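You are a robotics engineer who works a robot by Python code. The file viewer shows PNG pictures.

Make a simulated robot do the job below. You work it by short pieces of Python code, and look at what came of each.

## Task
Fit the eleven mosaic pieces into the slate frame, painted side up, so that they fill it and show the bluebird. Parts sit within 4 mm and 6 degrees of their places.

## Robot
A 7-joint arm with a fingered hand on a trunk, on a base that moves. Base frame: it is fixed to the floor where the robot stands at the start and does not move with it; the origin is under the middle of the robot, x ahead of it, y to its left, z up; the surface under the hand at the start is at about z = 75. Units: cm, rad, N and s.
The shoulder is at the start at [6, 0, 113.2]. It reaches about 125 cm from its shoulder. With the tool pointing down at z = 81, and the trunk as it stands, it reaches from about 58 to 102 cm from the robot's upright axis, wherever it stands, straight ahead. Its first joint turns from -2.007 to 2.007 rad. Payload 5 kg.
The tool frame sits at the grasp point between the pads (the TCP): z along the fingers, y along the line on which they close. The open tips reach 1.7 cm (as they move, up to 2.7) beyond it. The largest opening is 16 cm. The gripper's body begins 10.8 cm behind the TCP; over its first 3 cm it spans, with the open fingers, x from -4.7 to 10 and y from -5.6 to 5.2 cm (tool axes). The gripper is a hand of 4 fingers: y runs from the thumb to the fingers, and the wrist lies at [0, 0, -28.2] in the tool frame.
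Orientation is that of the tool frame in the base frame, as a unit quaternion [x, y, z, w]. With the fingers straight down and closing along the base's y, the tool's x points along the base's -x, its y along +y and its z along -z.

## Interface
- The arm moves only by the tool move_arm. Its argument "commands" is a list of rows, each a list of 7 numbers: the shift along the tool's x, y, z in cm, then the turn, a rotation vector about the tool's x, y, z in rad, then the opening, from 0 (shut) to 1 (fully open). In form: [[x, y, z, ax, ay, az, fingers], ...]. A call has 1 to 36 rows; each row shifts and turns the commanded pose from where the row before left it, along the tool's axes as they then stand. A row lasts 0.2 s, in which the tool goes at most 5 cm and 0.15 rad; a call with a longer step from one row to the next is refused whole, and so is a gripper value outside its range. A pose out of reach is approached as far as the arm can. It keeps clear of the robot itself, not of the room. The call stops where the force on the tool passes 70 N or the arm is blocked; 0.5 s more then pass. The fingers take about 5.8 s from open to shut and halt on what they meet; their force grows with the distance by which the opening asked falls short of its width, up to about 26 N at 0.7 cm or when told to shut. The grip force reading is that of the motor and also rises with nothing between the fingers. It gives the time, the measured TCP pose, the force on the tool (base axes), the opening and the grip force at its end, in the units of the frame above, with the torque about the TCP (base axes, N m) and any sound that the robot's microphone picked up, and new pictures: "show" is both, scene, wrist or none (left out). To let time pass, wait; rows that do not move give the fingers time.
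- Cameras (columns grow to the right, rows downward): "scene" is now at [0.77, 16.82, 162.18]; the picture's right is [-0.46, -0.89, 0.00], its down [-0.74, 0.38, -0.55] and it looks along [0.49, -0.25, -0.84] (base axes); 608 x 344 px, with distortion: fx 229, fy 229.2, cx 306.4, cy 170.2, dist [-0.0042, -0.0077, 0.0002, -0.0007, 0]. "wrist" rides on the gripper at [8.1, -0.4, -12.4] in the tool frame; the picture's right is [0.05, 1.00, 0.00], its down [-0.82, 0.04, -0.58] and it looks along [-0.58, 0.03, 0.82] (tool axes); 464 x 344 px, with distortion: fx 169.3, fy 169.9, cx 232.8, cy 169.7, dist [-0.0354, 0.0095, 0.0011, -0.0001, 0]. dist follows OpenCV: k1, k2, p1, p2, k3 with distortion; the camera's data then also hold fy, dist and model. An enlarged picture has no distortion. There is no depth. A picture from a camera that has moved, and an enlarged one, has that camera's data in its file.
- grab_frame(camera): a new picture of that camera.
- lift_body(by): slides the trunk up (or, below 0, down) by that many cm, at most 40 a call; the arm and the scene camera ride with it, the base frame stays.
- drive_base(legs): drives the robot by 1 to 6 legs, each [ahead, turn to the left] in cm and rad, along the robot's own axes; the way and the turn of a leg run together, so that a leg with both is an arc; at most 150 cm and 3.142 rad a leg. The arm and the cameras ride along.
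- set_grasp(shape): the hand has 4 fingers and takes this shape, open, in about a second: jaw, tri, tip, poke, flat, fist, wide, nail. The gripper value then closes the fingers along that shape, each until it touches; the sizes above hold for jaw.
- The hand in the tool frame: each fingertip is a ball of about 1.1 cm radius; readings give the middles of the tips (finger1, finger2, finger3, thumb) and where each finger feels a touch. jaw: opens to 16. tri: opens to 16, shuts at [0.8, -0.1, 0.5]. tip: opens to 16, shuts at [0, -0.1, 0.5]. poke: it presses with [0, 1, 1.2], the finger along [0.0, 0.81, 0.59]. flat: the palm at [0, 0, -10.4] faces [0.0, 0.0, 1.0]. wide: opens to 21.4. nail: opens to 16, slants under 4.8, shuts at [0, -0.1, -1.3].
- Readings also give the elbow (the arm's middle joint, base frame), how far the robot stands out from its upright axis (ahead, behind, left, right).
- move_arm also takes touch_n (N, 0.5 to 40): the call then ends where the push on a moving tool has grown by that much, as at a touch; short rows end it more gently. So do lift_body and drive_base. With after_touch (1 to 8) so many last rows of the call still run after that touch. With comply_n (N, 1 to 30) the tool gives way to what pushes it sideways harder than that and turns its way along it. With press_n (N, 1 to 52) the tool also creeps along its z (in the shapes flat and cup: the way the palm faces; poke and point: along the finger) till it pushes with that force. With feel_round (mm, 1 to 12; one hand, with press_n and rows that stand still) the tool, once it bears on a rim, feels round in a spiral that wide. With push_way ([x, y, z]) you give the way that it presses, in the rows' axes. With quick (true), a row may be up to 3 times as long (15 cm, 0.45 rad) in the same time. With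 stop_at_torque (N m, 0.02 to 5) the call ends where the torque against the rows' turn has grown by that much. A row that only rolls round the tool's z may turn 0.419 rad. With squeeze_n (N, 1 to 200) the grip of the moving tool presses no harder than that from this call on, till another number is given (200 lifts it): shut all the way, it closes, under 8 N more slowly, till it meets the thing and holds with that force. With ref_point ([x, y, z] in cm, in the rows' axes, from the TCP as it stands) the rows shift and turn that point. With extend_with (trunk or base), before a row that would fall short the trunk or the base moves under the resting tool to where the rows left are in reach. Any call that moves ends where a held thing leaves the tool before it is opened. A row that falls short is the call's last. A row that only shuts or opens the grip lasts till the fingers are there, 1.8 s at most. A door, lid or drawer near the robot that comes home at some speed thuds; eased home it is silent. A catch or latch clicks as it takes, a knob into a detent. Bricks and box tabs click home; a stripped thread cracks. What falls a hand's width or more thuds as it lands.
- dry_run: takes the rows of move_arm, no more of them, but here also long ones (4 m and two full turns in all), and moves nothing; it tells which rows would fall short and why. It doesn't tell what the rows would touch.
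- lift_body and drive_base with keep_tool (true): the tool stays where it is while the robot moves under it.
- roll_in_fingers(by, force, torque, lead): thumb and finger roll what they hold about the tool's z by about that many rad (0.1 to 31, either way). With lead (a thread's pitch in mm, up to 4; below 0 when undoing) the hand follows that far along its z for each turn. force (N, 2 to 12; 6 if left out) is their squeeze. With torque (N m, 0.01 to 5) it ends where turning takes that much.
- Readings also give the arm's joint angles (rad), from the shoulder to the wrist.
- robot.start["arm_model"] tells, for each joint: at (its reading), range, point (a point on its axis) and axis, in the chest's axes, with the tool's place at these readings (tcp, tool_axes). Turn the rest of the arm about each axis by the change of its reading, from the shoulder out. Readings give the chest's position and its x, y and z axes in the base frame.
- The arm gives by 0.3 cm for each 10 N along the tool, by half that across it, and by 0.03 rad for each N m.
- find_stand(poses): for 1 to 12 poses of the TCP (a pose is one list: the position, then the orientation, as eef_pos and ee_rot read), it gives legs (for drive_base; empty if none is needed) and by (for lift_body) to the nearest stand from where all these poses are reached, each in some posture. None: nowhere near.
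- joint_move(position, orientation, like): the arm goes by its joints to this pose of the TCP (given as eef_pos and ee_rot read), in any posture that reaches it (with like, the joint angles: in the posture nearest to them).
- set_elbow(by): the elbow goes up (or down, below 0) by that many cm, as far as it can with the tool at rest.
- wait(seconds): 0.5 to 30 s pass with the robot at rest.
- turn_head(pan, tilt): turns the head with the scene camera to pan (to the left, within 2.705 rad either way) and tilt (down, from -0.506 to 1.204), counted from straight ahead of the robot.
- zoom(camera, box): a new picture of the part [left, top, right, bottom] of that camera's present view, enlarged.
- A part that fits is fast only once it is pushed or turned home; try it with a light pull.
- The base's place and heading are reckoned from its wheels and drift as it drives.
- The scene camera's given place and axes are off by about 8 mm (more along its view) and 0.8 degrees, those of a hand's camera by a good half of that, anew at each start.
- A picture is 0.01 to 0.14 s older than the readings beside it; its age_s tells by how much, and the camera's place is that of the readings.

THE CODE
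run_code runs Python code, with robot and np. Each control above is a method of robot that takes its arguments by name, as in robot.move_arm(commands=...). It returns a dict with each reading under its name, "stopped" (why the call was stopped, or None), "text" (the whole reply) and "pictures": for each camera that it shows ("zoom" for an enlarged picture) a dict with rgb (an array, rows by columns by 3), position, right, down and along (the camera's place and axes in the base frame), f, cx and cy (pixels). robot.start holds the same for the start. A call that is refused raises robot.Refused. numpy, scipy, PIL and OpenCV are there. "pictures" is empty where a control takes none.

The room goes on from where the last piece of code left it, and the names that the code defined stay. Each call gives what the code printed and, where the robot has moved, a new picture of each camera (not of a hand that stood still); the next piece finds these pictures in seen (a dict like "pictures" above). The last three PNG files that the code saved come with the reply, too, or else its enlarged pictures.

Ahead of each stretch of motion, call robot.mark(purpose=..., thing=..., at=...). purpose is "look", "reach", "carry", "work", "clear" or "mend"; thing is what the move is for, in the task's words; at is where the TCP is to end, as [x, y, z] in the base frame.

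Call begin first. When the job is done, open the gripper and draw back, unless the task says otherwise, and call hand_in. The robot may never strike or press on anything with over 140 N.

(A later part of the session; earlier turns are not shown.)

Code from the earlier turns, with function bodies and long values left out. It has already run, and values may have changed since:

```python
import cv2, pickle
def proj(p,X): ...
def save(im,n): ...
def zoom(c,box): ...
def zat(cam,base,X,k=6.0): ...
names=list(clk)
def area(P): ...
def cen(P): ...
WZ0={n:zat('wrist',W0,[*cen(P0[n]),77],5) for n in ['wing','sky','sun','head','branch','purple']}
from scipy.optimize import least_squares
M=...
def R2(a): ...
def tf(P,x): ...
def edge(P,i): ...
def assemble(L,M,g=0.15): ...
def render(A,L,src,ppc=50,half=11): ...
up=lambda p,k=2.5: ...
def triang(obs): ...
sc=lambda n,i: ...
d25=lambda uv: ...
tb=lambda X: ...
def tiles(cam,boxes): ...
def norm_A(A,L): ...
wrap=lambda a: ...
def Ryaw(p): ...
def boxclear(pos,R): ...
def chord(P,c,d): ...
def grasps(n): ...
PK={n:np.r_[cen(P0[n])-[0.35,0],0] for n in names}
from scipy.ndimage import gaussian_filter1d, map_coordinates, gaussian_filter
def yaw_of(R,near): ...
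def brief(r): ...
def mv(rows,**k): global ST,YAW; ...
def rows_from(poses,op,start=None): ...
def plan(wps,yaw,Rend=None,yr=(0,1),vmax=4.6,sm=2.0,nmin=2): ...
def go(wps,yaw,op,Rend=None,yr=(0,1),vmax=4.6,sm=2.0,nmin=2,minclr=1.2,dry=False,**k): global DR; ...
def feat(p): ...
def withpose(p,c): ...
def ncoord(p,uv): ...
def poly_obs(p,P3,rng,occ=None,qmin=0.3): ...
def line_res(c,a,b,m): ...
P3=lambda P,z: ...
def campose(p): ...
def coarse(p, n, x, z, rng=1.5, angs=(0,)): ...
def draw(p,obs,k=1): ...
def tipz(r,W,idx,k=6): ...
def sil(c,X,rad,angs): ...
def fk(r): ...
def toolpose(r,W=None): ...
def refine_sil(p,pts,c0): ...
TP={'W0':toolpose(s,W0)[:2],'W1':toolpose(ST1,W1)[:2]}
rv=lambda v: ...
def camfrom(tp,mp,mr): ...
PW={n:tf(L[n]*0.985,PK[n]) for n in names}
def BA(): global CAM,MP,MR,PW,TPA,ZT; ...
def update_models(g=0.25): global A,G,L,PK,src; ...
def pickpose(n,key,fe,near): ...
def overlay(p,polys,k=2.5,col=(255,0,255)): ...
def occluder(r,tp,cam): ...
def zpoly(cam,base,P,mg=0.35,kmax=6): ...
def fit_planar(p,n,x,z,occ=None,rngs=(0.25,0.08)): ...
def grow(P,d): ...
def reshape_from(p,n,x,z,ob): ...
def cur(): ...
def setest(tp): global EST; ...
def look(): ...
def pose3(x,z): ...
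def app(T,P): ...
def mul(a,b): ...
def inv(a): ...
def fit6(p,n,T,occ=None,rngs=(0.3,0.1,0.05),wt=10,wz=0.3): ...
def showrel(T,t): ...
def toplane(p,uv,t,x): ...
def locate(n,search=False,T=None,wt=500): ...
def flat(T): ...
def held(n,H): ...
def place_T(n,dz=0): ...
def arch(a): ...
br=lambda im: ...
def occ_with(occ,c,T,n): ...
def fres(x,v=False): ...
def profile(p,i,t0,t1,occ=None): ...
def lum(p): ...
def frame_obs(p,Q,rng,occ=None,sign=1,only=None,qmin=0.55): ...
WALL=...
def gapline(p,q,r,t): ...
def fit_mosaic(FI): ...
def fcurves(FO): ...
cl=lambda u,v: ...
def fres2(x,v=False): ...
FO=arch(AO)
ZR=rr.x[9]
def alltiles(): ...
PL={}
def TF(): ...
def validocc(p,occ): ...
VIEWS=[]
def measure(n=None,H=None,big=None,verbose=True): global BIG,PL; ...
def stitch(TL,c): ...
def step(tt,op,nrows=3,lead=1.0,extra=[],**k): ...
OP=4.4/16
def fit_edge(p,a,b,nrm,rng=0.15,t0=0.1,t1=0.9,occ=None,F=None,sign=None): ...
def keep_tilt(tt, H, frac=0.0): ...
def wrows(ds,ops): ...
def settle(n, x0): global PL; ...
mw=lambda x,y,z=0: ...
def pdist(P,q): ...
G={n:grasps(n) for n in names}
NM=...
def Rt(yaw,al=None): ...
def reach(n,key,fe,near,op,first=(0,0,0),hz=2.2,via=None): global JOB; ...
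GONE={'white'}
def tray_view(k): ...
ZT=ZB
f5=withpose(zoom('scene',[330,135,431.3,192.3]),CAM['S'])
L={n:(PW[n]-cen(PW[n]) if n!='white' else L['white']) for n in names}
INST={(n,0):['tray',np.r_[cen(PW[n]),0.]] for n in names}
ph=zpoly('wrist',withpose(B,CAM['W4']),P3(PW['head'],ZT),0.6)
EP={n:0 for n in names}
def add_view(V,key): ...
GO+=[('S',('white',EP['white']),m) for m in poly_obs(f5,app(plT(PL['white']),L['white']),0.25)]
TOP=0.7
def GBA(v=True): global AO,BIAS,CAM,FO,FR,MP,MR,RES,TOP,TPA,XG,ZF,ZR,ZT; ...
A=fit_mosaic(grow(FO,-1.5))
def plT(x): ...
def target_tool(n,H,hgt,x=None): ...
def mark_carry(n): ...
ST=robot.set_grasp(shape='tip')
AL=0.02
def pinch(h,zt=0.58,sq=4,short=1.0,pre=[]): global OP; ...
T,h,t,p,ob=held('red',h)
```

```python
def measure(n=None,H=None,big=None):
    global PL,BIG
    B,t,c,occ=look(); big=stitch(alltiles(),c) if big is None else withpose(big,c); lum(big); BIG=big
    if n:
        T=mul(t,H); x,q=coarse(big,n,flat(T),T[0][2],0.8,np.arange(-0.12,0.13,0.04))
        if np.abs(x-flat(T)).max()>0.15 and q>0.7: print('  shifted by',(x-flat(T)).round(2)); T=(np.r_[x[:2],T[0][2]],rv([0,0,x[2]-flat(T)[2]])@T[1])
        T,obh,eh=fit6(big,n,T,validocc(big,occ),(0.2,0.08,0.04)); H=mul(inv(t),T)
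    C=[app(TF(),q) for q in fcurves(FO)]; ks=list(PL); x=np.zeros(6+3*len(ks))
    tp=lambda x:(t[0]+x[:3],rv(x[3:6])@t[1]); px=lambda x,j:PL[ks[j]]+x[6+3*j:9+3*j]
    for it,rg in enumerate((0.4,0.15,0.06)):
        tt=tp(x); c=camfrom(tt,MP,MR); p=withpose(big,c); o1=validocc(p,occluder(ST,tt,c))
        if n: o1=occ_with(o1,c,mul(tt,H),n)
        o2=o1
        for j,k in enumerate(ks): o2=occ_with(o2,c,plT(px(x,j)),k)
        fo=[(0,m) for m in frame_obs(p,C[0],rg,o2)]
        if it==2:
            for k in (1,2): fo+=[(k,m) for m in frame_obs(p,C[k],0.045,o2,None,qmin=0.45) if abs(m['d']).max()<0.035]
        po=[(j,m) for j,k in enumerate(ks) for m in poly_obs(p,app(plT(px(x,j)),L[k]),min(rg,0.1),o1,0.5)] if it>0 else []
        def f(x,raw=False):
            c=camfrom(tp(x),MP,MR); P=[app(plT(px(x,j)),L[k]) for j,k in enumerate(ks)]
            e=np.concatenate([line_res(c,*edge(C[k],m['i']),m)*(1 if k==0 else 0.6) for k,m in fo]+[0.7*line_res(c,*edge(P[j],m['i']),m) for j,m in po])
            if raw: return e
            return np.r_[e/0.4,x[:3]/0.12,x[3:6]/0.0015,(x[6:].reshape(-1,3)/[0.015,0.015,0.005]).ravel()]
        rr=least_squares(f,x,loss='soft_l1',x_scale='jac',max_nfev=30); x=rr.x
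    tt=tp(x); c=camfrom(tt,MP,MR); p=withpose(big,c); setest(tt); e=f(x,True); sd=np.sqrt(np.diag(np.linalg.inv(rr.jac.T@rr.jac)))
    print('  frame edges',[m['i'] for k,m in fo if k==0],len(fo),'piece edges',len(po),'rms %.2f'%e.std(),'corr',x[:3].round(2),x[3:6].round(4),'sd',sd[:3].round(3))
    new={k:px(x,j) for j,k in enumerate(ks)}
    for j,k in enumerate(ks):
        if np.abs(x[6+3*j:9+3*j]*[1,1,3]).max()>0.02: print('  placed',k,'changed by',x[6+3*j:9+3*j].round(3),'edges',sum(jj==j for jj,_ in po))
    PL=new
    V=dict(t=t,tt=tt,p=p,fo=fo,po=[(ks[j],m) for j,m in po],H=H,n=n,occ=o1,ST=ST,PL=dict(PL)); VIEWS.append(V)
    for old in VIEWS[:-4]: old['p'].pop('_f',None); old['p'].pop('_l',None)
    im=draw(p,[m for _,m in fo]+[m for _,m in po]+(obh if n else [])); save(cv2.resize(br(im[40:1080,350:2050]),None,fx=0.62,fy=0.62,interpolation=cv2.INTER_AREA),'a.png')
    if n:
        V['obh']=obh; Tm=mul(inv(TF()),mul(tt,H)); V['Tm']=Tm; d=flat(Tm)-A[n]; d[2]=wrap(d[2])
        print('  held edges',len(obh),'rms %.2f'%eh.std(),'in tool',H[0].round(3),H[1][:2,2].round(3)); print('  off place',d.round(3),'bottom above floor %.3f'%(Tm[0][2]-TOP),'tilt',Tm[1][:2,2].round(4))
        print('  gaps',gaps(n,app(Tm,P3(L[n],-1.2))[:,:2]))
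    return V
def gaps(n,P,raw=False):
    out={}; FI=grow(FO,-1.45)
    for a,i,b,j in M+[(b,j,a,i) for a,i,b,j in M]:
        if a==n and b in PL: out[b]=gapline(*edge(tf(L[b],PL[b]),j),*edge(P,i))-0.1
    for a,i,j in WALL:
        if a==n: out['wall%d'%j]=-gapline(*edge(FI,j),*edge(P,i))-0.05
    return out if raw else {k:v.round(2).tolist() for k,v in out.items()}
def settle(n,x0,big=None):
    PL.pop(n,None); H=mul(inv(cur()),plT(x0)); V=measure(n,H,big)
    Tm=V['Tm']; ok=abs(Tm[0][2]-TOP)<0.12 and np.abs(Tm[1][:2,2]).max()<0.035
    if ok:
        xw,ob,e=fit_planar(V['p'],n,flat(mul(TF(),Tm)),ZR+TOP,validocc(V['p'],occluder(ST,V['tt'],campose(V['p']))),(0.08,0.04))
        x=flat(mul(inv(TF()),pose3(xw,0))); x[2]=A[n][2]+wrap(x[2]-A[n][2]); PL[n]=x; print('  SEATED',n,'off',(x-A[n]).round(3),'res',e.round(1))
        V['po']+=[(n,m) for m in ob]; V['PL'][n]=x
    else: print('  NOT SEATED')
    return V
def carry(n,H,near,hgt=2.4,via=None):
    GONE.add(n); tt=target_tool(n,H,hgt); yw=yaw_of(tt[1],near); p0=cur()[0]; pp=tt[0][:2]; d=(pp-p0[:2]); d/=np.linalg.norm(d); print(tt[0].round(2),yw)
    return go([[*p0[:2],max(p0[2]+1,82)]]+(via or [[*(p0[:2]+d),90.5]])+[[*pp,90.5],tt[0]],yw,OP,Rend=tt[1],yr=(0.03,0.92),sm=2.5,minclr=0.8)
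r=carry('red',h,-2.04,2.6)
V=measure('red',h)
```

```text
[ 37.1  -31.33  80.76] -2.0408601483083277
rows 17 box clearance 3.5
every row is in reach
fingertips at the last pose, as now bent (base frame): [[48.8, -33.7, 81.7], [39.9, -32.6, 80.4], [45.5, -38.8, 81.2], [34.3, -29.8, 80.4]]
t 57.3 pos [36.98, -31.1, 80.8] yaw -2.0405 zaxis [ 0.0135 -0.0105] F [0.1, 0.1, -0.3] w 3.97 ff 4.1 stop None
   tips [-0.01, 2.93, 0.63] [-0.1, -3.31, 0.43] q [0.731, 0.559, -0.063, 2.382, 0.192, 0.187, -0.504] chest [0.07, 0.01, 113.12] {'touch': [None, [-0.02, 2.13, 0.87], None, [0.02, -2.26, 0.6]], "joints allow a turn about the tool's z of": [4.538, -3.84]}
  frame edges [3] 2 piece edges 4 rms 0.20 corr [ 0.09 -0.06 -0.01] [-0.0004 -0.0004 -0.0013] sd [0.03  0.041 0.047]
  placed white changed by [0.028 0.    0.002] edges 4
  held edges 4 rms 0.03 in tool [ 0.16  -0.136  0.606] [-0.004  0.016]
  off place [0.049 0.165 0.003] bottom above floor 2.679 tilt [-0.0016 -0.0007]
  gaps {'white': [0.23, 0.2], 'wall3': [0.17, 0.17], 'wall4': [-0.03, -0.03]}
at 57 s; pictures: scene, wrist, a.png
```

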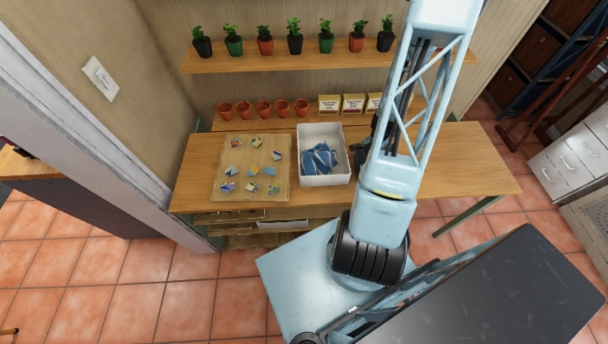

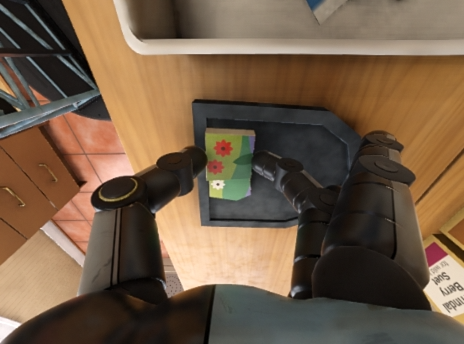

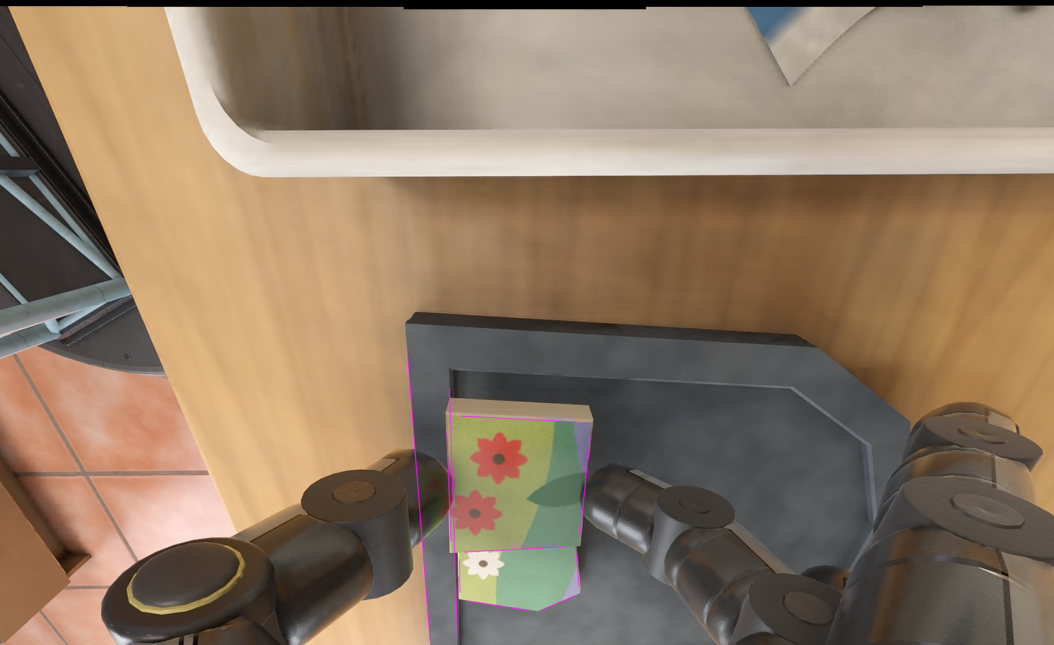

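```python
CH=1400
def stitch(TL,c):
    f,cx,cy,W,H=800.,1200.,880.,2400,CH; ims=[];ws=[]
    for p in TL:
        k=f/p['f']; Mx=np.array([[k,0,cx-k*p['cx']],[0,k,cy-k*p['cy']]]); h,w=p['rgb'].shape[:2]
        wt=np.outer(np.minimum(np.minimum(np.arange(h),h-1-np.arange(h)),20),np.minimum(np.minimum(np.arange(w),w-1-np.arange(w)),30)).astype(np.float32)
        ims.append(cv2.warpAffine(np.ascontiguousarray(p['rgb']),Mx,(W,H),flags=cv2.INTER_CUBIC,borderMode=cv2.BORDER_REPLICATE)); ws.append(cv2.warpAffine(wt,Mx,(W,H)))
    n=len(TL); rows=[np.ones(n)*0.1]; b=[0]; sm=[w[::3,::3]>0 for w in ws]
    for i in range(n):
        for j in range(i):
            m=sm[i]&sm[j]
            if m.sum()>50:
                r_=np.zeros(n); r_[i]=1;r_[j]=-1; rows.append(r_); b.append(np.log(ims[j][::3,::3][m].mean()/ims[i][::3,::3][m].mean()))
    g=np.exp(np.linalg.lstsq(np.array(rows),np.array(b),rcond=None)[0]); g/=max(1,g[12]); S=sum(ws)
    out=sum(im*(w*np.float32(gi))[...,None] for im,w,gi in zip(ims,ws,g))/np.maximum(S,1e-6)[...,None]
    return withpose(dict(rgb=np.clip(out+.5,0,255).astype(np.uint8),f=f,cx=cx,cy=cy,valid=cv2.erode((S>0).astype(np.uint8),np.ones((15,15),np.uint8))),c)
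def alltiles(): return [zoom('wrist',[i*91,j*69,i*91+100,j*69+74]) for j in range(4) for i in range(5)]
def validocc(p,occ):
    def f(X):
        U=proj(p,X).round().astype(int); ins=(U[:,0]>=0)&(U[:,0]<2400)&(U[:,1]>=0)&(U[:,1]<p['valid'].shape[0]); v=np.zeros(len(X),bool); v[ins]=p['valid'][U[ins,1],U[ins,0]]>0
        return occ(X)|~v
    return f
def occluder(r,tp,cam):
    tips=np.array(r['fingertips']); caps=[]
    f=tips[1]; th=tips[3]
    for ch,rd in (([f,f+[0,1.55,-2.1],(0,0.45*f[1]+4.7,-5.3),(0,4.3,-11)],(1.25,1.65,1.75,1.8)),([th,th+[0,-1.2,-2.3],(0,0.5*th[1]-4.3,-5.6),(0,-4.0,-11)],(1.35,1.8,2.0,2.0))):
        for k in range(3): caps+=list(zip(np.linspace(ch[k],ch[k+1],6),np.linspace(rd[k],rd[k+1],6)))
    for i in (0,2): caps+=[(q,1.85) for q in np.linspace(tips[i],(tips[i][0],4.6,-11),14)]
    C=np.array([tp[0]+tp[1]@c for c,_ in caps])-cam[0]; rad=np.array([x for _,x in caps])
    def occ(X):
        d=X-cam[0]; d/=np.linalg.norm(d,axis=1)[:,None]
        return ((np.linalg.norm(np.cross(d[:,None],C[None]),axis=-1)<rad)&(d@C.T>0)).any(1)
    return occ
def frame_obs(p,Q,rng,occ=None,sign=1,only=None,qmin=0.5):
    out=[]
    for i in range(8):
        if only is not None and i not in only: continue
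        a,b=edge(Q,i); e=(b-a)/np.linalg.norm(b-a); nn=np.array([-e[1],e[0],0]); tn=(p['position']-a)@nn/(p['position'][2]-a[2]); sg=sign
        if sign==1 and tn>-0.02:
            if tn<0.1: continue
            sg=-1
        if sign is None and tn>0.4: continue
        tt=np.linspace(0.04,0.96,200); X=a+(b-a)*tt[:,None]; dep=(X-p['position'])@p['along']; U=proj(p,X); H,W=p['rgb'].shape[:2]
        ok=((U>3)&(U<[W-4,H-4])).all(1)&(dep>2)
        if occ is not None: ok&=~occ(X)
        if ok.sum()<14: continue
        m=fit_edge(p,a,b,nn,rng,tt[ok][0],tt[ok][-1],occ,lum(p),sg)
        if m and m['q']>qmin: m['i']=i; m['n']=ncoord(p,m['uv']); m['f']=p['f']; out.append(m)
    return out
V=measure('red',V['H'])
GO+=[('S',0,m) for m in frame_obs(withpose(f5,CAM['S']),app(TF(),FO),0.2,lambda X:proj(f5,X)[:,0]<225,only=(3,))]+[('S',0,m) for m in frame_obs(withpose(f5,CAM['S']),app(TF(),FO),0.15,lambda X:proj(f5,X)[:,1]>205,only=(4,))]
add_view(V,'F4'); GBA(); A=fit_mosaic(grow(FO,-1.5)); print(PL['white']-A['white'])
print([(k,o,m['i'],RES[j].round(1).tolist()) for j,(k,o,m) in enumerate(GO) if k=='F4' or (k=='S' and o==0)])
V=measure('red',V['H'],BIG)
```

```text
frame edges [1, 2, 3, 4] 13 piece edges 4 rms 0.19 corr [ 0.05 -0.12 -0.06] [-0.0005  0.     -0.0012] sd [0.008 0.006 0.017]
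  held edges 4 rms 0.14 in tool [ 0.157 -0.137  0.614] [-0.003  0.014]
  off place [0.042 0.086 0.003] bottom above floor 2.623 tilt [-0.0031  0.0002]
  gaps {'white': [0.16, 0.14], 'wall3': [0.17, 0.16], 'wall4': [0.05, 0.05]}
px median 0.11 mount [ 0.121   0.2555 -0.1411 -0.0032  0.0026  0.0045] ZT 76.810 ZR 76.682 FR [ 40.374 -38.765  -0.476] AO [ 10.171   2.598   7.797   6.887   3.376   9.279 -10.171] TOP 0.847+-0.010 bias [0.13 0.21] [0.17 0.07]
{'W0': [-0.0256, 0.0424, -0.0131, 0.0002, 0.0008, 0.0003], 'W1': [-0.0326, -0.0254, -0.0447, -0.0013, -0.0011, 0.0], 'W2': [0.0172, -0.0447, -0.007, 0.0003, 0.0004, -0.0003], 'W4': [0.004, 0.0225, 0.0244, 0.0003, -0.0005, -0.0005], 'F0': [-0.0249, -0.0035, -0.0036, 0.0005, 0.0007, 0.0004], 'F1': [-0.0155, 0.0693, 0.0039, -0.0005, 0.0007, -0.0003], 'F2': [0.0102, -0.0157, 0.0413, 0.0003, -0.0003, 0.0004], 'F3': [0.0277, 0.0092, 0.0315, -0.0002, 0.0, 0.0008], 'F4': [0.0423, -0.0561, -0.0374, 0.0, -0.0004, -0.001]}
paint gap, wall gap [0.15  0.121] res [ 0.02 -0.01  0.    0.01  0.01 -0.01 -0.01  0.02  0.01  0.01 -0.    0.01
 -0.01 -0.04 -0.    0.04  0.02 -0.    0.01 -0.04  0.    0.02 -0.02 -0.01
 -0.01 -0.01 -0.    0.01 -0.02 -0.01  0.03  0.01 -0.05 -0.01 -0.01 -0.01
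  0.   -0.02  0.04 -0.01 -0.    0.03  0.03 -0.09  0.   -0.01 -0.04  0.
  0.04 -0.03  0.01  0.01 -0.    0.02 -0.   -0.   -0.02 -0.    0.    0.01
  0.02 -0.   -0.   -0.01 -0.    0.   -0.02  0.   -0.03 -0.02  0.01  0.02]
[ 0.00418705 -0.01629892  0.00044565]
[('S', 0, 0, [0.1, -0.1]), ('S', 0, 1, [0.0, -0.2]), ('S', 0, 2, [-0.0, -0.2]), ('S', 0, 6, [0.0, -0.1]), ('S', 0, 7, [0.1, -0.1]), ('S', 0, 3, [-0.1, -0.0]), ('S', 0, 4, [-0.0, -0.0]), ('F4', 0, 1, [-0.0, -0.0]), ('F4', 0, 2, [-0.0, 0.0]), ('F4', 0, 3, [-0.1, -0.0]), ('F4', 0, 4, [0.1, -0.2]), ('F4', 1, 1, [-0.3, 0.0]), ('F4', 1, 2, [-0.0, 0.0]), ('F4', 1, 3, [-0.0, 0.0]), ('F4', 1, 5, [-0.2, -0.2]), ('F4', 2, 1, [-0.0, 0.0]), ('F4', 2, 2, [-0.0, 0.3]), ('F4', 2, 4, [0.0, 0.1]), ('F4', 2, 5, [0.1, 0.1]), ('F4', 2, 6, [0.0, 0.0]), ('F4', ('white', 2), 0, [0.2, 0.4]), ('F4', ('white', 2), 2, [0.1, 0.4]), ('F4', ('white', 2), 3, [0.5, -0.0]), ('F4', ('white', 2), 4, [-0.1, -0.5])]
  frame edges [1, 2, 3, 4] 13 piece edges 4 rms 0.14 corr [ 0.04 -0.06 -0.03] [ 0.0001 -0.0001 -0.001 ] sd [0.008 0.006 0.015]
  held edges 4 rms 0.15 in tool [ 0.137 -0.139  0.627] [-0.005  0.015]
  off place [0.058 0.088 0.003] bottom above floor 2.615 tilt [-0.0027 -0.002 ]
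  gaps {'white': [0.17, 0.15], 'wall3': [0.17, 0.17], 'wall4': [0.04, 0.04]}
at 57 s; pictures: a.png
```

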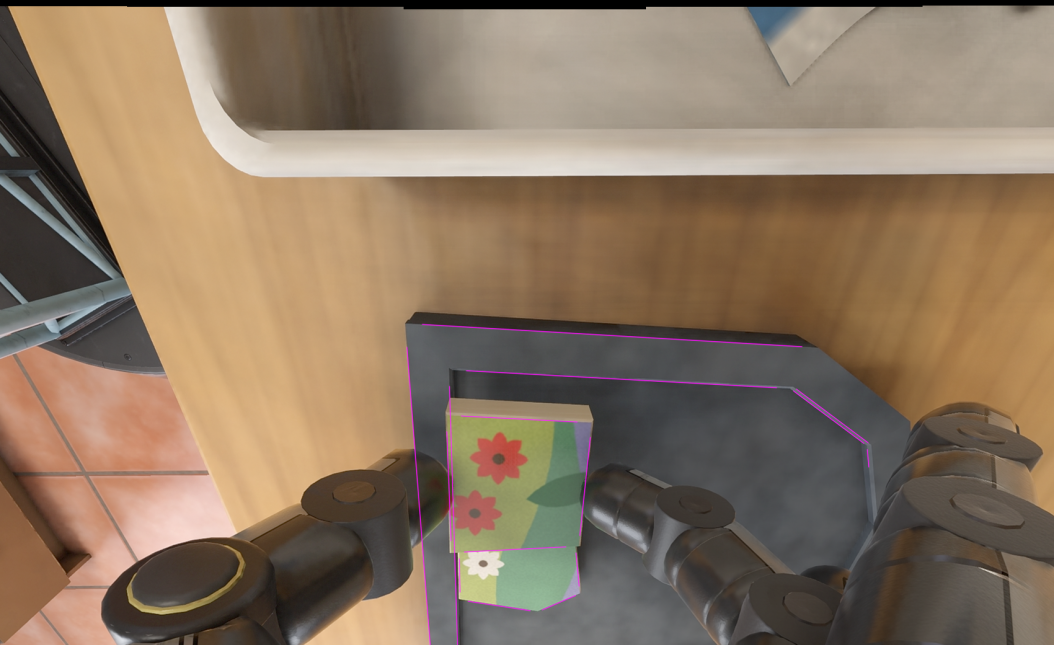

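```python
def pprofile(p,T,n,i,t0=0.2,t1=0.8,hi=0.9):
    a,b=edge(L[n],i); e=(b-a)/np.linalg.norm(b-a); nn=np.array([-e[1],e[0]]); o=np.arange(-0.1,hi,0.004)
    X=a+(b-a)*np.linspace(t0,t1,200)[:,None]; Q=(X[:,None]+o[None,:,None]*nn).reshape(-1,2); U=proj(p,app(T,Q)).reshape(200,-1,2); g=p['rgb'].astype(float)[...,0]
    pr=map_coordinates(g,[U[...,1],U[...,0]],order=3).mean(0); d=gaussian_filter1d(pr,1.5,order=1); cl=T[1].T@(p['position']-T[0])
    pk=[j for j in range(1,len(d)-1) if abs(d[j])>abs(d[j-1]) and abs(d[j])>abs(d[j+1])]; pk=sorted(sorted(pk,key=lambda j:-abs(d[j]))[:5])
    print(n,i,'tan %.3f'%((cl[:2]-a)@nn/cl[2]),[(round(o[j],3),round(d[j],1)) for j in pk])
Tr=mul(V['tt'],V['H']); B,t,c,occ=look(); pz=zpoly('wrist',withpose(B,campose(V['p'])),app(Tr,L['red']),0.6)
pprofile(pz,Tr,'red',3); pprofile(pz,Tr,'red',0,.05,.3,.3); pprofile(pz,Tr,'red',2,.75,.95,.3)
Th=pose3(PK['head'],ZT); ph=withpose(ph,CAM['W4'])
for i in (0,1,5): pprofile(ph,Th,'head',i)
pb=withpose(WZ0['purple'],CAM['W0']); pprofile(pb,pose3(PK['purple'],ZT),'purple',0);pprofile(pb,pose3(PK['purple'],ZT),'purple',1)
pb=withpose(WZ0['branch'],CAM['W0']); pprofile(pb,pose3(PK['branch'],ZT),'branch',0,hi=1.2)
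save(up(pz['rgb'][:140,60:260],6),'a.png')
```

```text
red 3 tan 0.440 [(0.004, 5.4), (0.092, -3.7), (0.484, 1.4), (0.516, -15.4), (0.84, -0.9)]
red 0 tan -0.160 [(-0.056, -0.3), (-0.028, 0.9), (-0.004, -2.2), (0.04, -6.7), (0.08, -0.2)]
red 2 tan -0.137 [(-0.028, 0.9), (-0.008, 2.1), (0.024, -15.5), (0.056, 0.4), (0.068, -0.4)]
head 0 tan 0.528 [(-0.048, 1.1), (-0.004, -4.1), (0.036, 0.9), (0.076, -1.2), (0.604, -3.3)]
head 1 tan 0.365 [(-0.008, 2.4), (0.084, -1.5), (0.44, -4.4), (0.484, 0.9), (0.588, 0.7)]
head 5 tan 0.105 [(-0.04, 1.2), (-0.004, -6.6), (0.032, 1.6), (0.156, -8.0), (0.588, 1.0)]
purple 0 tan 0.311 [(-0.008, 1.8), (0.024, -5.5), (0.092, -1.0), (0.416, -6.6), (0.672, 1.8)]
purple 1 tan 0.495 [(0.012, 8.5), (0.1, -4.6), (0.62, -2.9), (0.68, 0.8), (0.724, 1.0)]
branch 0 tan 0.600 [(-0.008, 5.9), (0.032, -1.9), (0.1, -3.7), (0.736, -4.7), (0.904, 1.9)]
at 57 s; pictures: a.png
```

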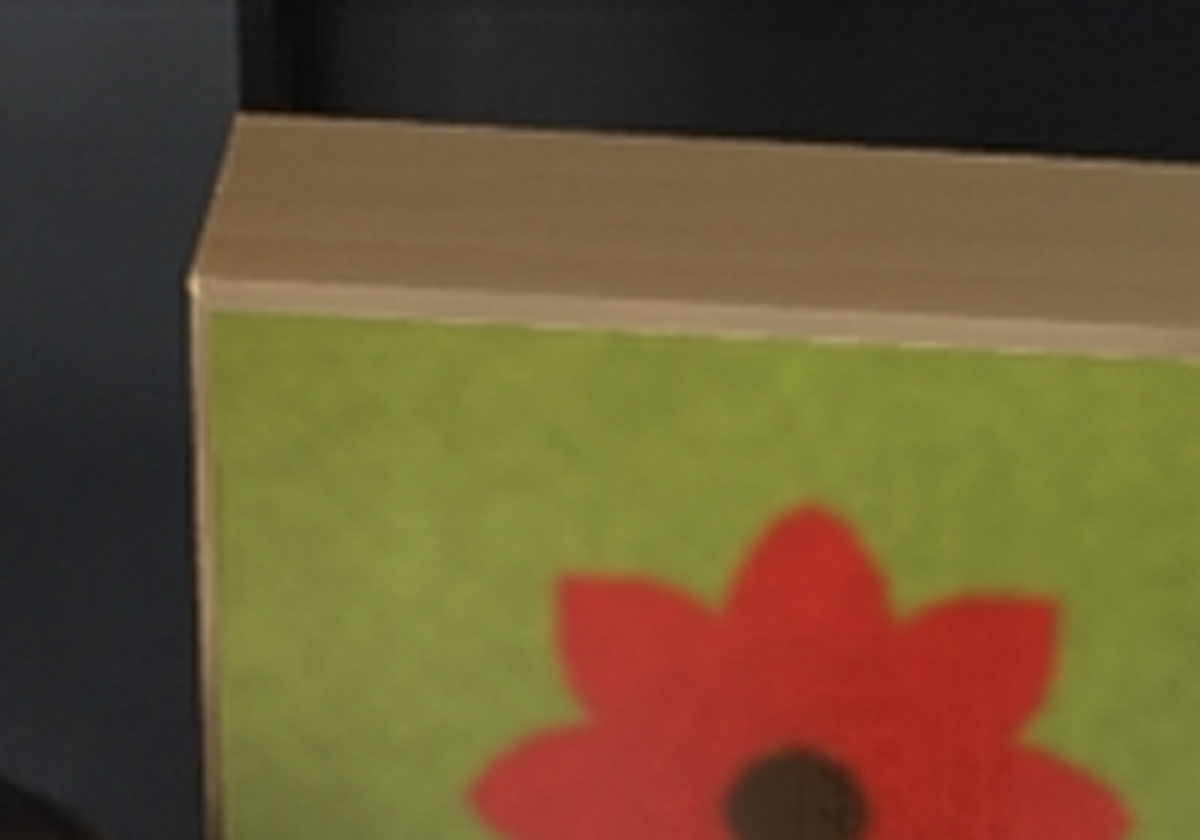

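```python
def layout(wg=0.035,fixed=(),v=False):
    FI=grow(FO,-1.5); free=[n for n in names if n not in fixed]
    def res(x):
        P={n:tf(L[n],x[3*k:3*k+3]) for k,n in enumerate(free)}; P.update({n:tf(L[n],PL[n]) for n in fixed}); o=[]
        for a,i,b,j in M:
            if a in free or b in free:
                w=min(1,np.linalg.norm(np.subtract(*edge(P[a],i)))/2); o.append(w*(gapline(*edge(P[a],i),*edge(P[b],j))-x[-1]))
        for a,i,j in WALL:
            if a in free: o.append(2*min(1,np.linalg.norm(np.subtract(*edge(P[a],i)))/3)*(-gapline(*edge(FI,j),*edge(P[a],i))-wg))
        return np.concatenate(o)
    r=least_squares(res,np.r_[np.concatenate([A[n] for n in free]),.2]); print('seam %.3f'%(r.x[-1]-0.1),'res sd %.3f'%r.fun.std(),r.fun.round(2) if v else '')
    out=dict(A); out.update({n:r.x[3*k:3*k+3] for k,n in enumerate(free)}); return out
AN=dict(A); A=layout(); print({n:(A[n]-AN[n]).round(2).tolist() for n in names}); print(gaps('red',tf(L['red'],A['red'])))
r=step(keep_tilt(target_tool('red',V['H'],1.5),V['H']),OP,3,1.5)
V=measure('red',V['H'])
```

```text
seam 0.121 res sd 0.027 
{'breast': [-0.03, 0.01, -0.0], 'leafsun': [0.05, -0.07, 0.0], 'white': [-0.09, -0.01, 0.0], 'red': [-0.08, 0.08, 0.0], 'wing': [0.03, 0.0, -0.0], 'head': [0.02, 0.08, -0.0], 'sun': [0.09, -0.03, 0.0], 'sky': [0.07, 0.04, 0.0], 'tail': [-0.03, -0.08, -0.01], 'branch': [-0.03, 0.09, -0.0], 'purple': [-0.09, -0.09, 0.0]}
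{'white': [0.18, 0.16], 'wall3': [0.03, 0.03], 'wall4': [0.04, 0.05]}
  step [-0.129  0.061 -1.115] [-0.     -0.     -0.0013]
t 58.1 pos [37.08, -31.17, 79.82] yaw -2.0433 zaxis [ 0.0156 -0.0139] F [0.0, -0.9, 0.0] w 3.97 ff 4.3 stop None
   tips [-0.01, 2.93, 0.63] [-0.1, -3.31, 0.43] q [0.742, 0.583, -0.052, 2.382, 0.195, 0.162, -0.508] chest [0.08, 0.0, 113.12] {'touch': [None, [0.01, 2.09, 0.79], None, [0.0, -2.23, 0.59]], "joints allow a turn about the tool's z of": [4.538, -3.84]}
  frame edges [1, 2, 3, 4] 13 piece edges 4 rms 0.16 corr [ 0.04 -0.04  0.03] [ 0.0002  0.0001 -0.0001] sd [0.008 0.005 0.016]
  held edges 4 rms 0.15 in tool [ 0.139 -0.14   0.623] [-0.003  0.013]
  off place [0.07  0.004 0.001] bottom above floor 1.608 tilt [-0.0066  0.0001]
  gaps {'white': [0.18, 0.15], 'wall3': [0.11, 0.11], 'wall4': [0.04, 0.04]}
at 58 s; pictures: scene, wrist, a.png
```

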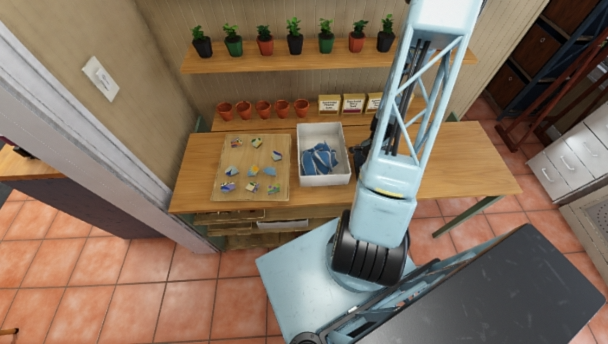

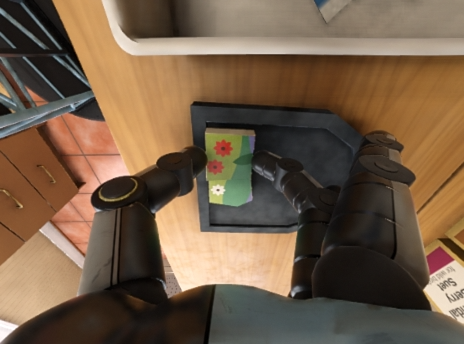

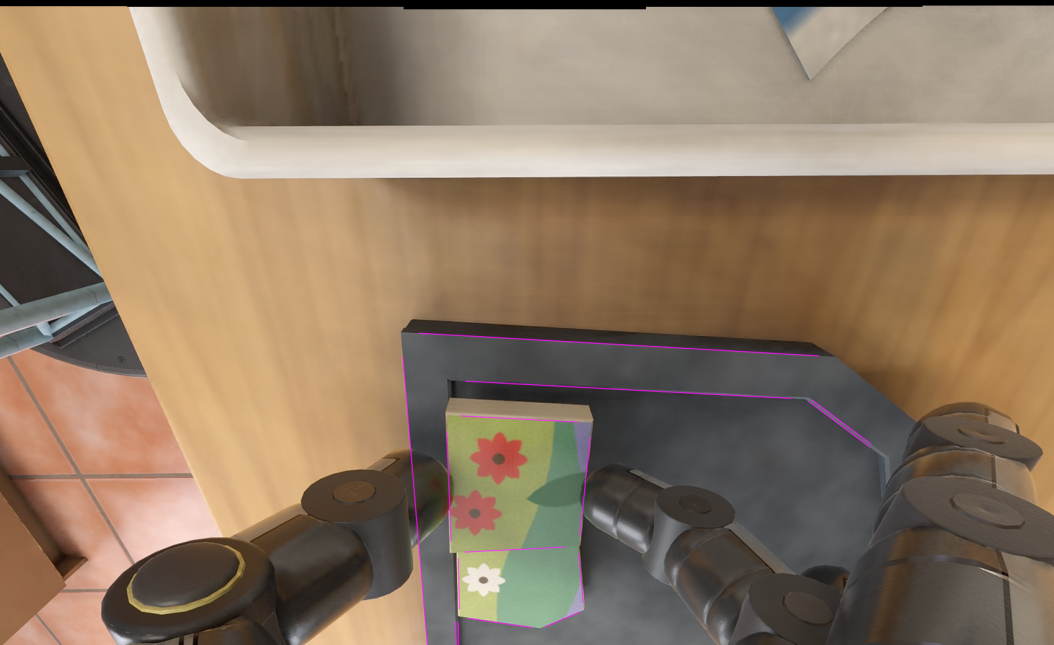

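```python
r=step(keep_tilt(target_tool('red',V['H'],0.17),V['H']),OP,4,1.3)
V=measure('red',V['H'])
```

```text
step [-0.07   0.031 -1.438] [-0.     -0.     -0.0012]
t 59.2 pos [37.06, -31.17, 78.6] yaw -2.0416 zaxis [ 0.0107 -0.0098] F [-0.3, 0.0, 5.0] w 4.02 ff 3.9 stop None
   tips [-0.04, 2.97, 0.58] [-0.1, -3.31, 0.43] q [0.749, 0.611, -0.045, 2.377, 0.195, 0.141, -0.508] chest [0.06, 0.03, 113.13] {'touch': [None, [0.05, 2.12, 0.72], None, [0.07, -3.12, 1.46]], "joints allow a turn about the tool's z of": [4.538, -3.84]}
  frame edges [2, 3, 4] 12 piece edges 4 rms 0.18 corr [-0.03  0.03  0.05] [ 0.0001 -0.0009 -0.0003] sd [0.007 0.005 0.015]
  held edges 3 rms 0.01 in tool [ 0.149 -0.113  0.603] [-0.01   0.022]
  off place [-0.015  0.018 -0.001] bottom above floor 0.436 tilt [ 0.0065 -0.0068]
  gaps {'white': [0.21, 0.19], 'wall3': [0.0, 0.01], 'wall4': [0.01, 0.02]}
at 59 s; pictures: scene, wrist, a.png
```

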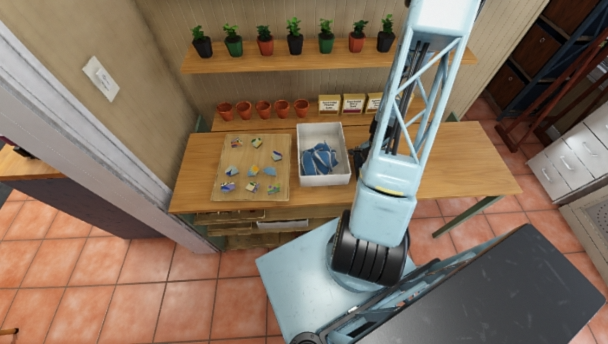

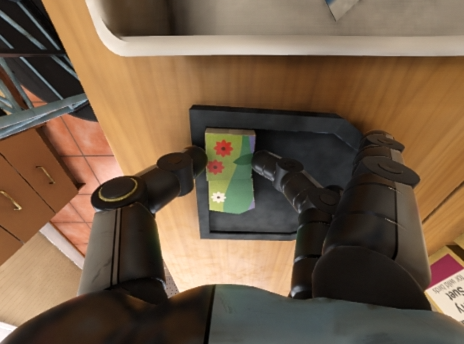

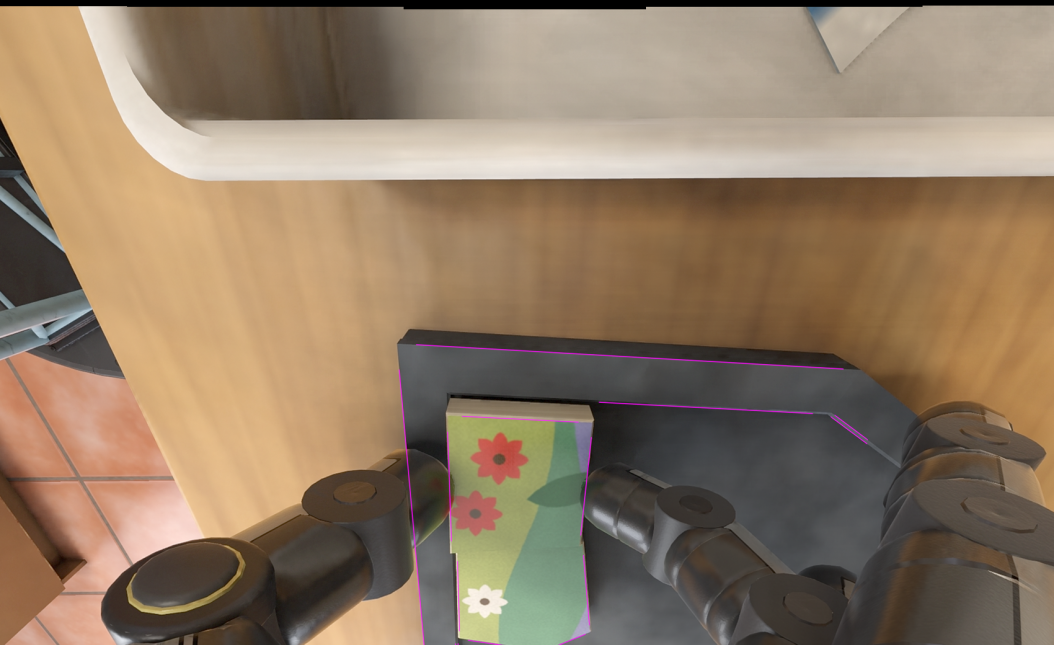

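```python
def release(n,V,extra=0.8,rise=2.5,back=0.0):
    robot.mark(purpose='clear',thing=NM[n],at=[*map(float,cur()[0]+[0,0,rise])]); o=JOB['w']+extra
    mv(wrows([[0,0,0],[0,0,0],[0,0,0.2*rise],[0,0,0.4*rise],[0,0,0.4*rise]],[o]*5))
    return settle(n,flat(V['Tm']))
V=release('red',V)
```

```text
t 61.8 pos [37.1, -31.06, 80.87] yaw -2.0416 zaxis [ 0.0135 -0.0105] F [-0.8, -0.8, 0.4] w 5.16 ff 0.1 stop None
   tips [0.01, 3.58, 0.58] [-0.02, -3.86, 0.44] q [0.73, 0.557, -0.063, 2.384, 0.188, 0.188, -0.499] chest [0.07, 0.01, 113.11] {"joints allow a turn about the tool's z of": [4.538, -3.84]}
  frame edges [1, 2, 3, 4, 6, 7] 19 piece edges 4 rms 0.15 corr [-0.02 -0.02  0.  ] [ 0.0008  0.0007 -0.0014] sd [0.008 0.006 0.013]
  held edges 4 rms 0.00 in tool [-0.031 -0.167  3.416] [0.003 0.015]
  off place [ 0.028 -0.078 -0.004] bottom above floor -0.089 tilt [-0.001   0.0058]
  gaps {'white': [0.09, 0.08], 'wall3': [0.05, 0.07], 'wall4': [0.12, 0.14]}
  SEATED red off [ 0.026 -0.035 -0.003] res [0.5 0.5 0.3 0.3 0.5 0.5 0.2 0.2]
at 62 s; pictures: scene, wrist, a.png
```

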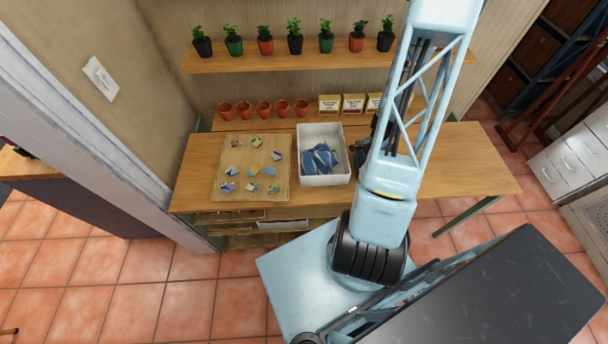

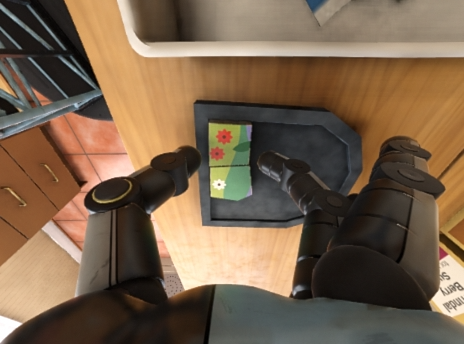

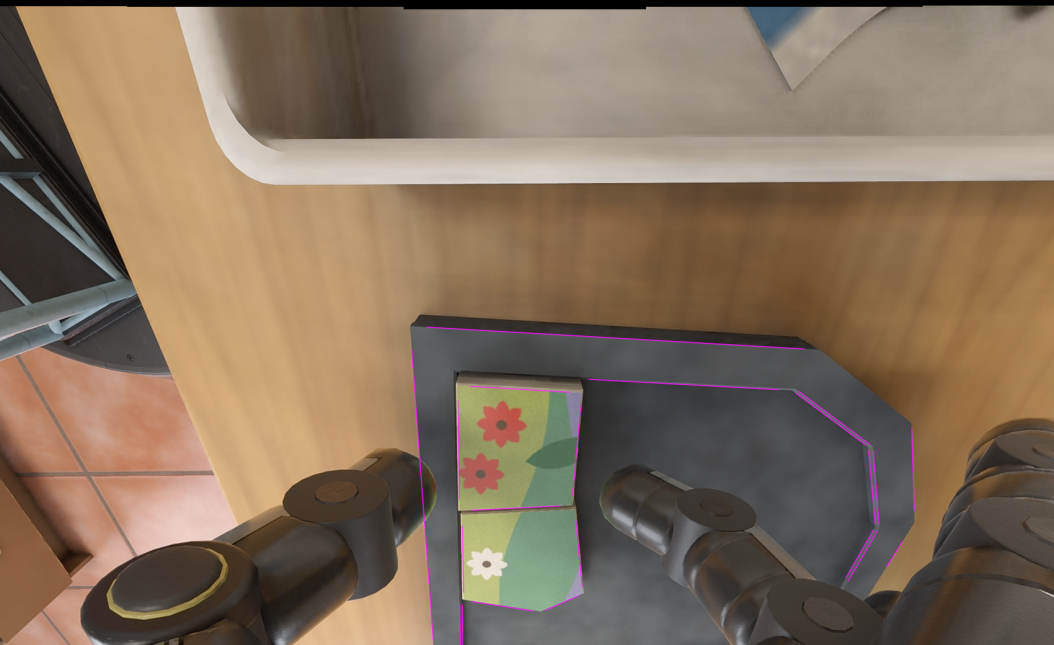

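```python
add_view(V,'F5'); GBA(False); A=layout(); G={n:grasps(n) for n in names}
def reach(n,key,fe,near,hz=3.0,via=None,ex=1.3):
    global JOB
    pp,ps,w=pickpose(n,key,fe,near); op=w+0.1+ex; JOB=dict(n=n,key=key,fe=fe,yaw=ps,op=op,w=w+0.1); p0=cur()[0]
    robot.mark(purpose='reach',thing=NM[n],at=[*map(float,pp),float(ZT+0.6)])
    d=(pp-p0[:2]); d/=np.linalg.norm(d)
    return go([[*p0[:2],90]]+(via or [[*(pp-0.5*d),90]])+[[*pp,ZT+hz]],ps,op/16,Rend=Rt(ps),yr=(0.05,0.93),sm=2.5)
def tray_add(k):
    # still pictures at the pre-grasp pose feed the global fit
    n0=JOB['n']; T,h,t,p,ob=locate(n0,True); x=flat(T)
    B,t,c,occ=look(); big=stitch(alltiles(),c); TP[k]=t; ns=[n for n in names if n not in GONE]; xx=np.zeros(6)
    if np.abs((x-PK[n0])*[1,1,5]).max()>0.35:
        print('  piece has moved',x-PK[n0]); EP[n0]+=1; INST[(n0,EP[n0])]=['tray',x]; PK[n0]=x; PW[n0]=tf(L[n0],x)
    else: xx[:3]=np.r_[PK[n0][:2],ZT]-T[0]
    tp=lambda x:(t[0]+x[:3],rv(x[3:6])@t[1])
    for rg in (0.14,0.06):
        c=camfrom(tp(xx),MP,MR); q=withpose(big,c); oc=validocc(q,occluder(ST,tp(xx),c))
        ob=[(k,(n,EP[n]),m) for n in ns if np.linalg.norm(cen(PW[n])-c[0][:2])<20 for m in poly_obs(q,P3(PW[n],ZT),rg,oc,0.4)]
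        f=lambda x:np.concatenate([line_res(camfrom(tp(x),MP,MR),*edge(P3(PW[n[0]],ZT),m['i']),m) for _,n,m in ob]+[x[:3]/0.3,x[3:]/0.004])
        xx=least_squares(f,xx,loss='soft_l1',x_scale='jac').x
    GO.extend(ob); GBA(False); print('  res',{n:round(float(np.abs(RES[[j for j,o in enumerate(GO) if o[0]==k and o[1][0]==n]]).mean()),2) for n in set(o[1][0] for o in ob)})
    G[n0]=grasps(n0); return locate(n0)
r=reach('purple',(0,2),0,-1.8)
T,h,t,p,ob=tray_add('W5')
```

```text
px median 0.10 mount [ 0.1187  0.258  -0.141  -0.0033  0.003   0.0042] ZT 76.830 ZR 76.676 FR [ 40.383 -38.765  -0.477] AO [ 10.179   2.585   7.788   6.891   3.372   9.281 -10.179] TOP 0.849+-0.009 bias [0.23 0.22] [0.16 0.07]
seam 0.122 res sd 0.026 
rows 15 box clearance 3.2
every row is in reach
fingertips at the last pose, as now bent (base frame): [[61.1, 8.7, 81.8], [51.8, 7.6, 79.4], [59.7, 2.9, 81.5], [44.6, 9.1, 79.4]]
t 65.3 pos [48.3, 8.13, 79.84] yaw -1.7806 zaxis [ 0.0238 -0.0039] F [0.0, -0.4, -0.2] w 5.17 ff 0.1 stop None
   tips [0.01, 3.58, 0.58] [-0.02, -3.86, 0.44] q [-0.23, 0.572, -0.037, 2.409, 0.073, 0.14, 0.34] chest [0.05, 0.02, 113.12] {"joints allow a turn about the tool's z of": [3.84, -4.712]}
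  match 0.97 [-0.05  0.05 -0.  ]
  tool [48.22  8.13 79.84] piece [48.29  8.48 76.78] res [ 0.2 -0.6  0.2  0.  -0.8  0.3  0.   0.1]
  in tool: pos [ 0.351 -0.079  3.06 ] normal [0.001 0.024] yaw 1.7794
px median 0.11 mount [ 0.1198  0.2555 -0.1413 -0.0033  0.0027  0.0043] ZT 76.824 ZR 76.679 FR [ 40.383 -38.768  -0.476] AO [ 10.178   2.584   7.788   6.89    3.37    9.28  -10.178] TOP 0.851+-0.009 bias [-0.03  0.07] [0.14 0.06]
  res {'sky': 0.3, 'sun': 0.15, 'branch': 0.91, 'purple': 0.23}
  match 0.97 [-0.05  0.05  0.  ]
  tool [48.22  8.13 79.84] piece [48.3   8.5  76.83] res [ 0.2 -0.4  0.1  0.1 -0.6  0.3  0.1  0. ]
  in tool: pos [ 0.374 -0.075  3.012] normal [0.001 0.024] yaw 1.7789
at 65 s; pictures: scene, wrist, a.png
```

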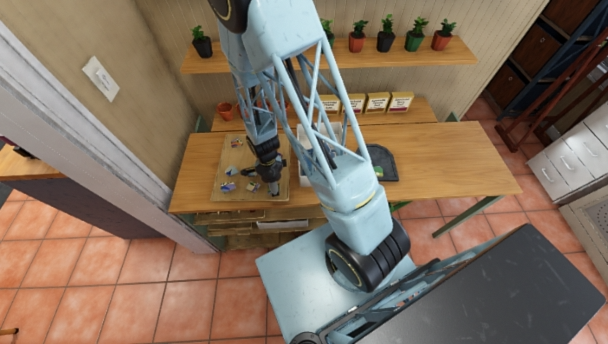

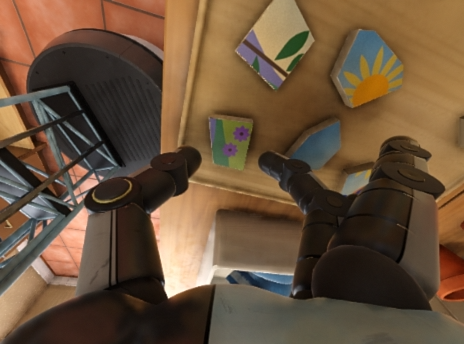

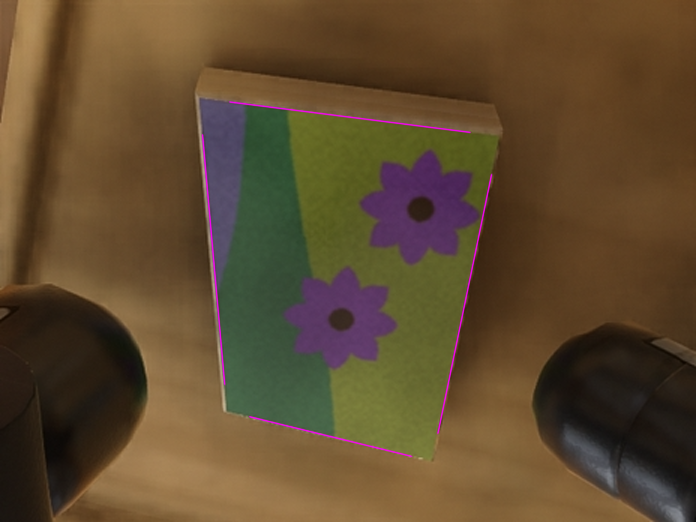

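```python
JOB['op']=4.7
T,h,t,p,ob=pinch(h,zt=0.6)
```

```text
d [ 0.27 -0.04  2.41] turn [0.    0.    0.001]
t 67.9 pos [48.23, 8.51, 77.54] yaw -1.7806 zaxis [ 0.0253 -0.0027] F [-0.1, 0.6, -0.3] w 3.33 ff 4.2 stop None
   tips [-0.06, 2.65, 0.61] [-0.01, -2.93, 0.41] q [-0.232, 0.628, -0.028, 2.396, 0.079, 0.093, 0.342] chest [0.08, 0.03, 113.12] {'mean force': [0.13, 0.01, 0.07], 'touch': [None, [0.05, 1.98, 0.76], None, [-0.03, -2.1, 0.77]], "joints allow a turn about the tool's z of": [3.84, -4.712]}
  match 0.94 [-0.1  0.   0. ]
  tool [48.37  8.58 77.59] piece [48.32  8.62 77.  ] res [ 0. -0.  0.  0. -0.  0. -0.  0.]
  in tool: pos [ 0.022 -0.069  0.592] normal [-0.013  0.015] yaw 1.7848
[[3.01, 11.03, -0.43], [-0.06, 2.65, 0.61], [-2.99, 10.94, -0.16], [-0.01, -2.93, 0.41]]
at 68 s; pictures: scene, wrist, a.png
```

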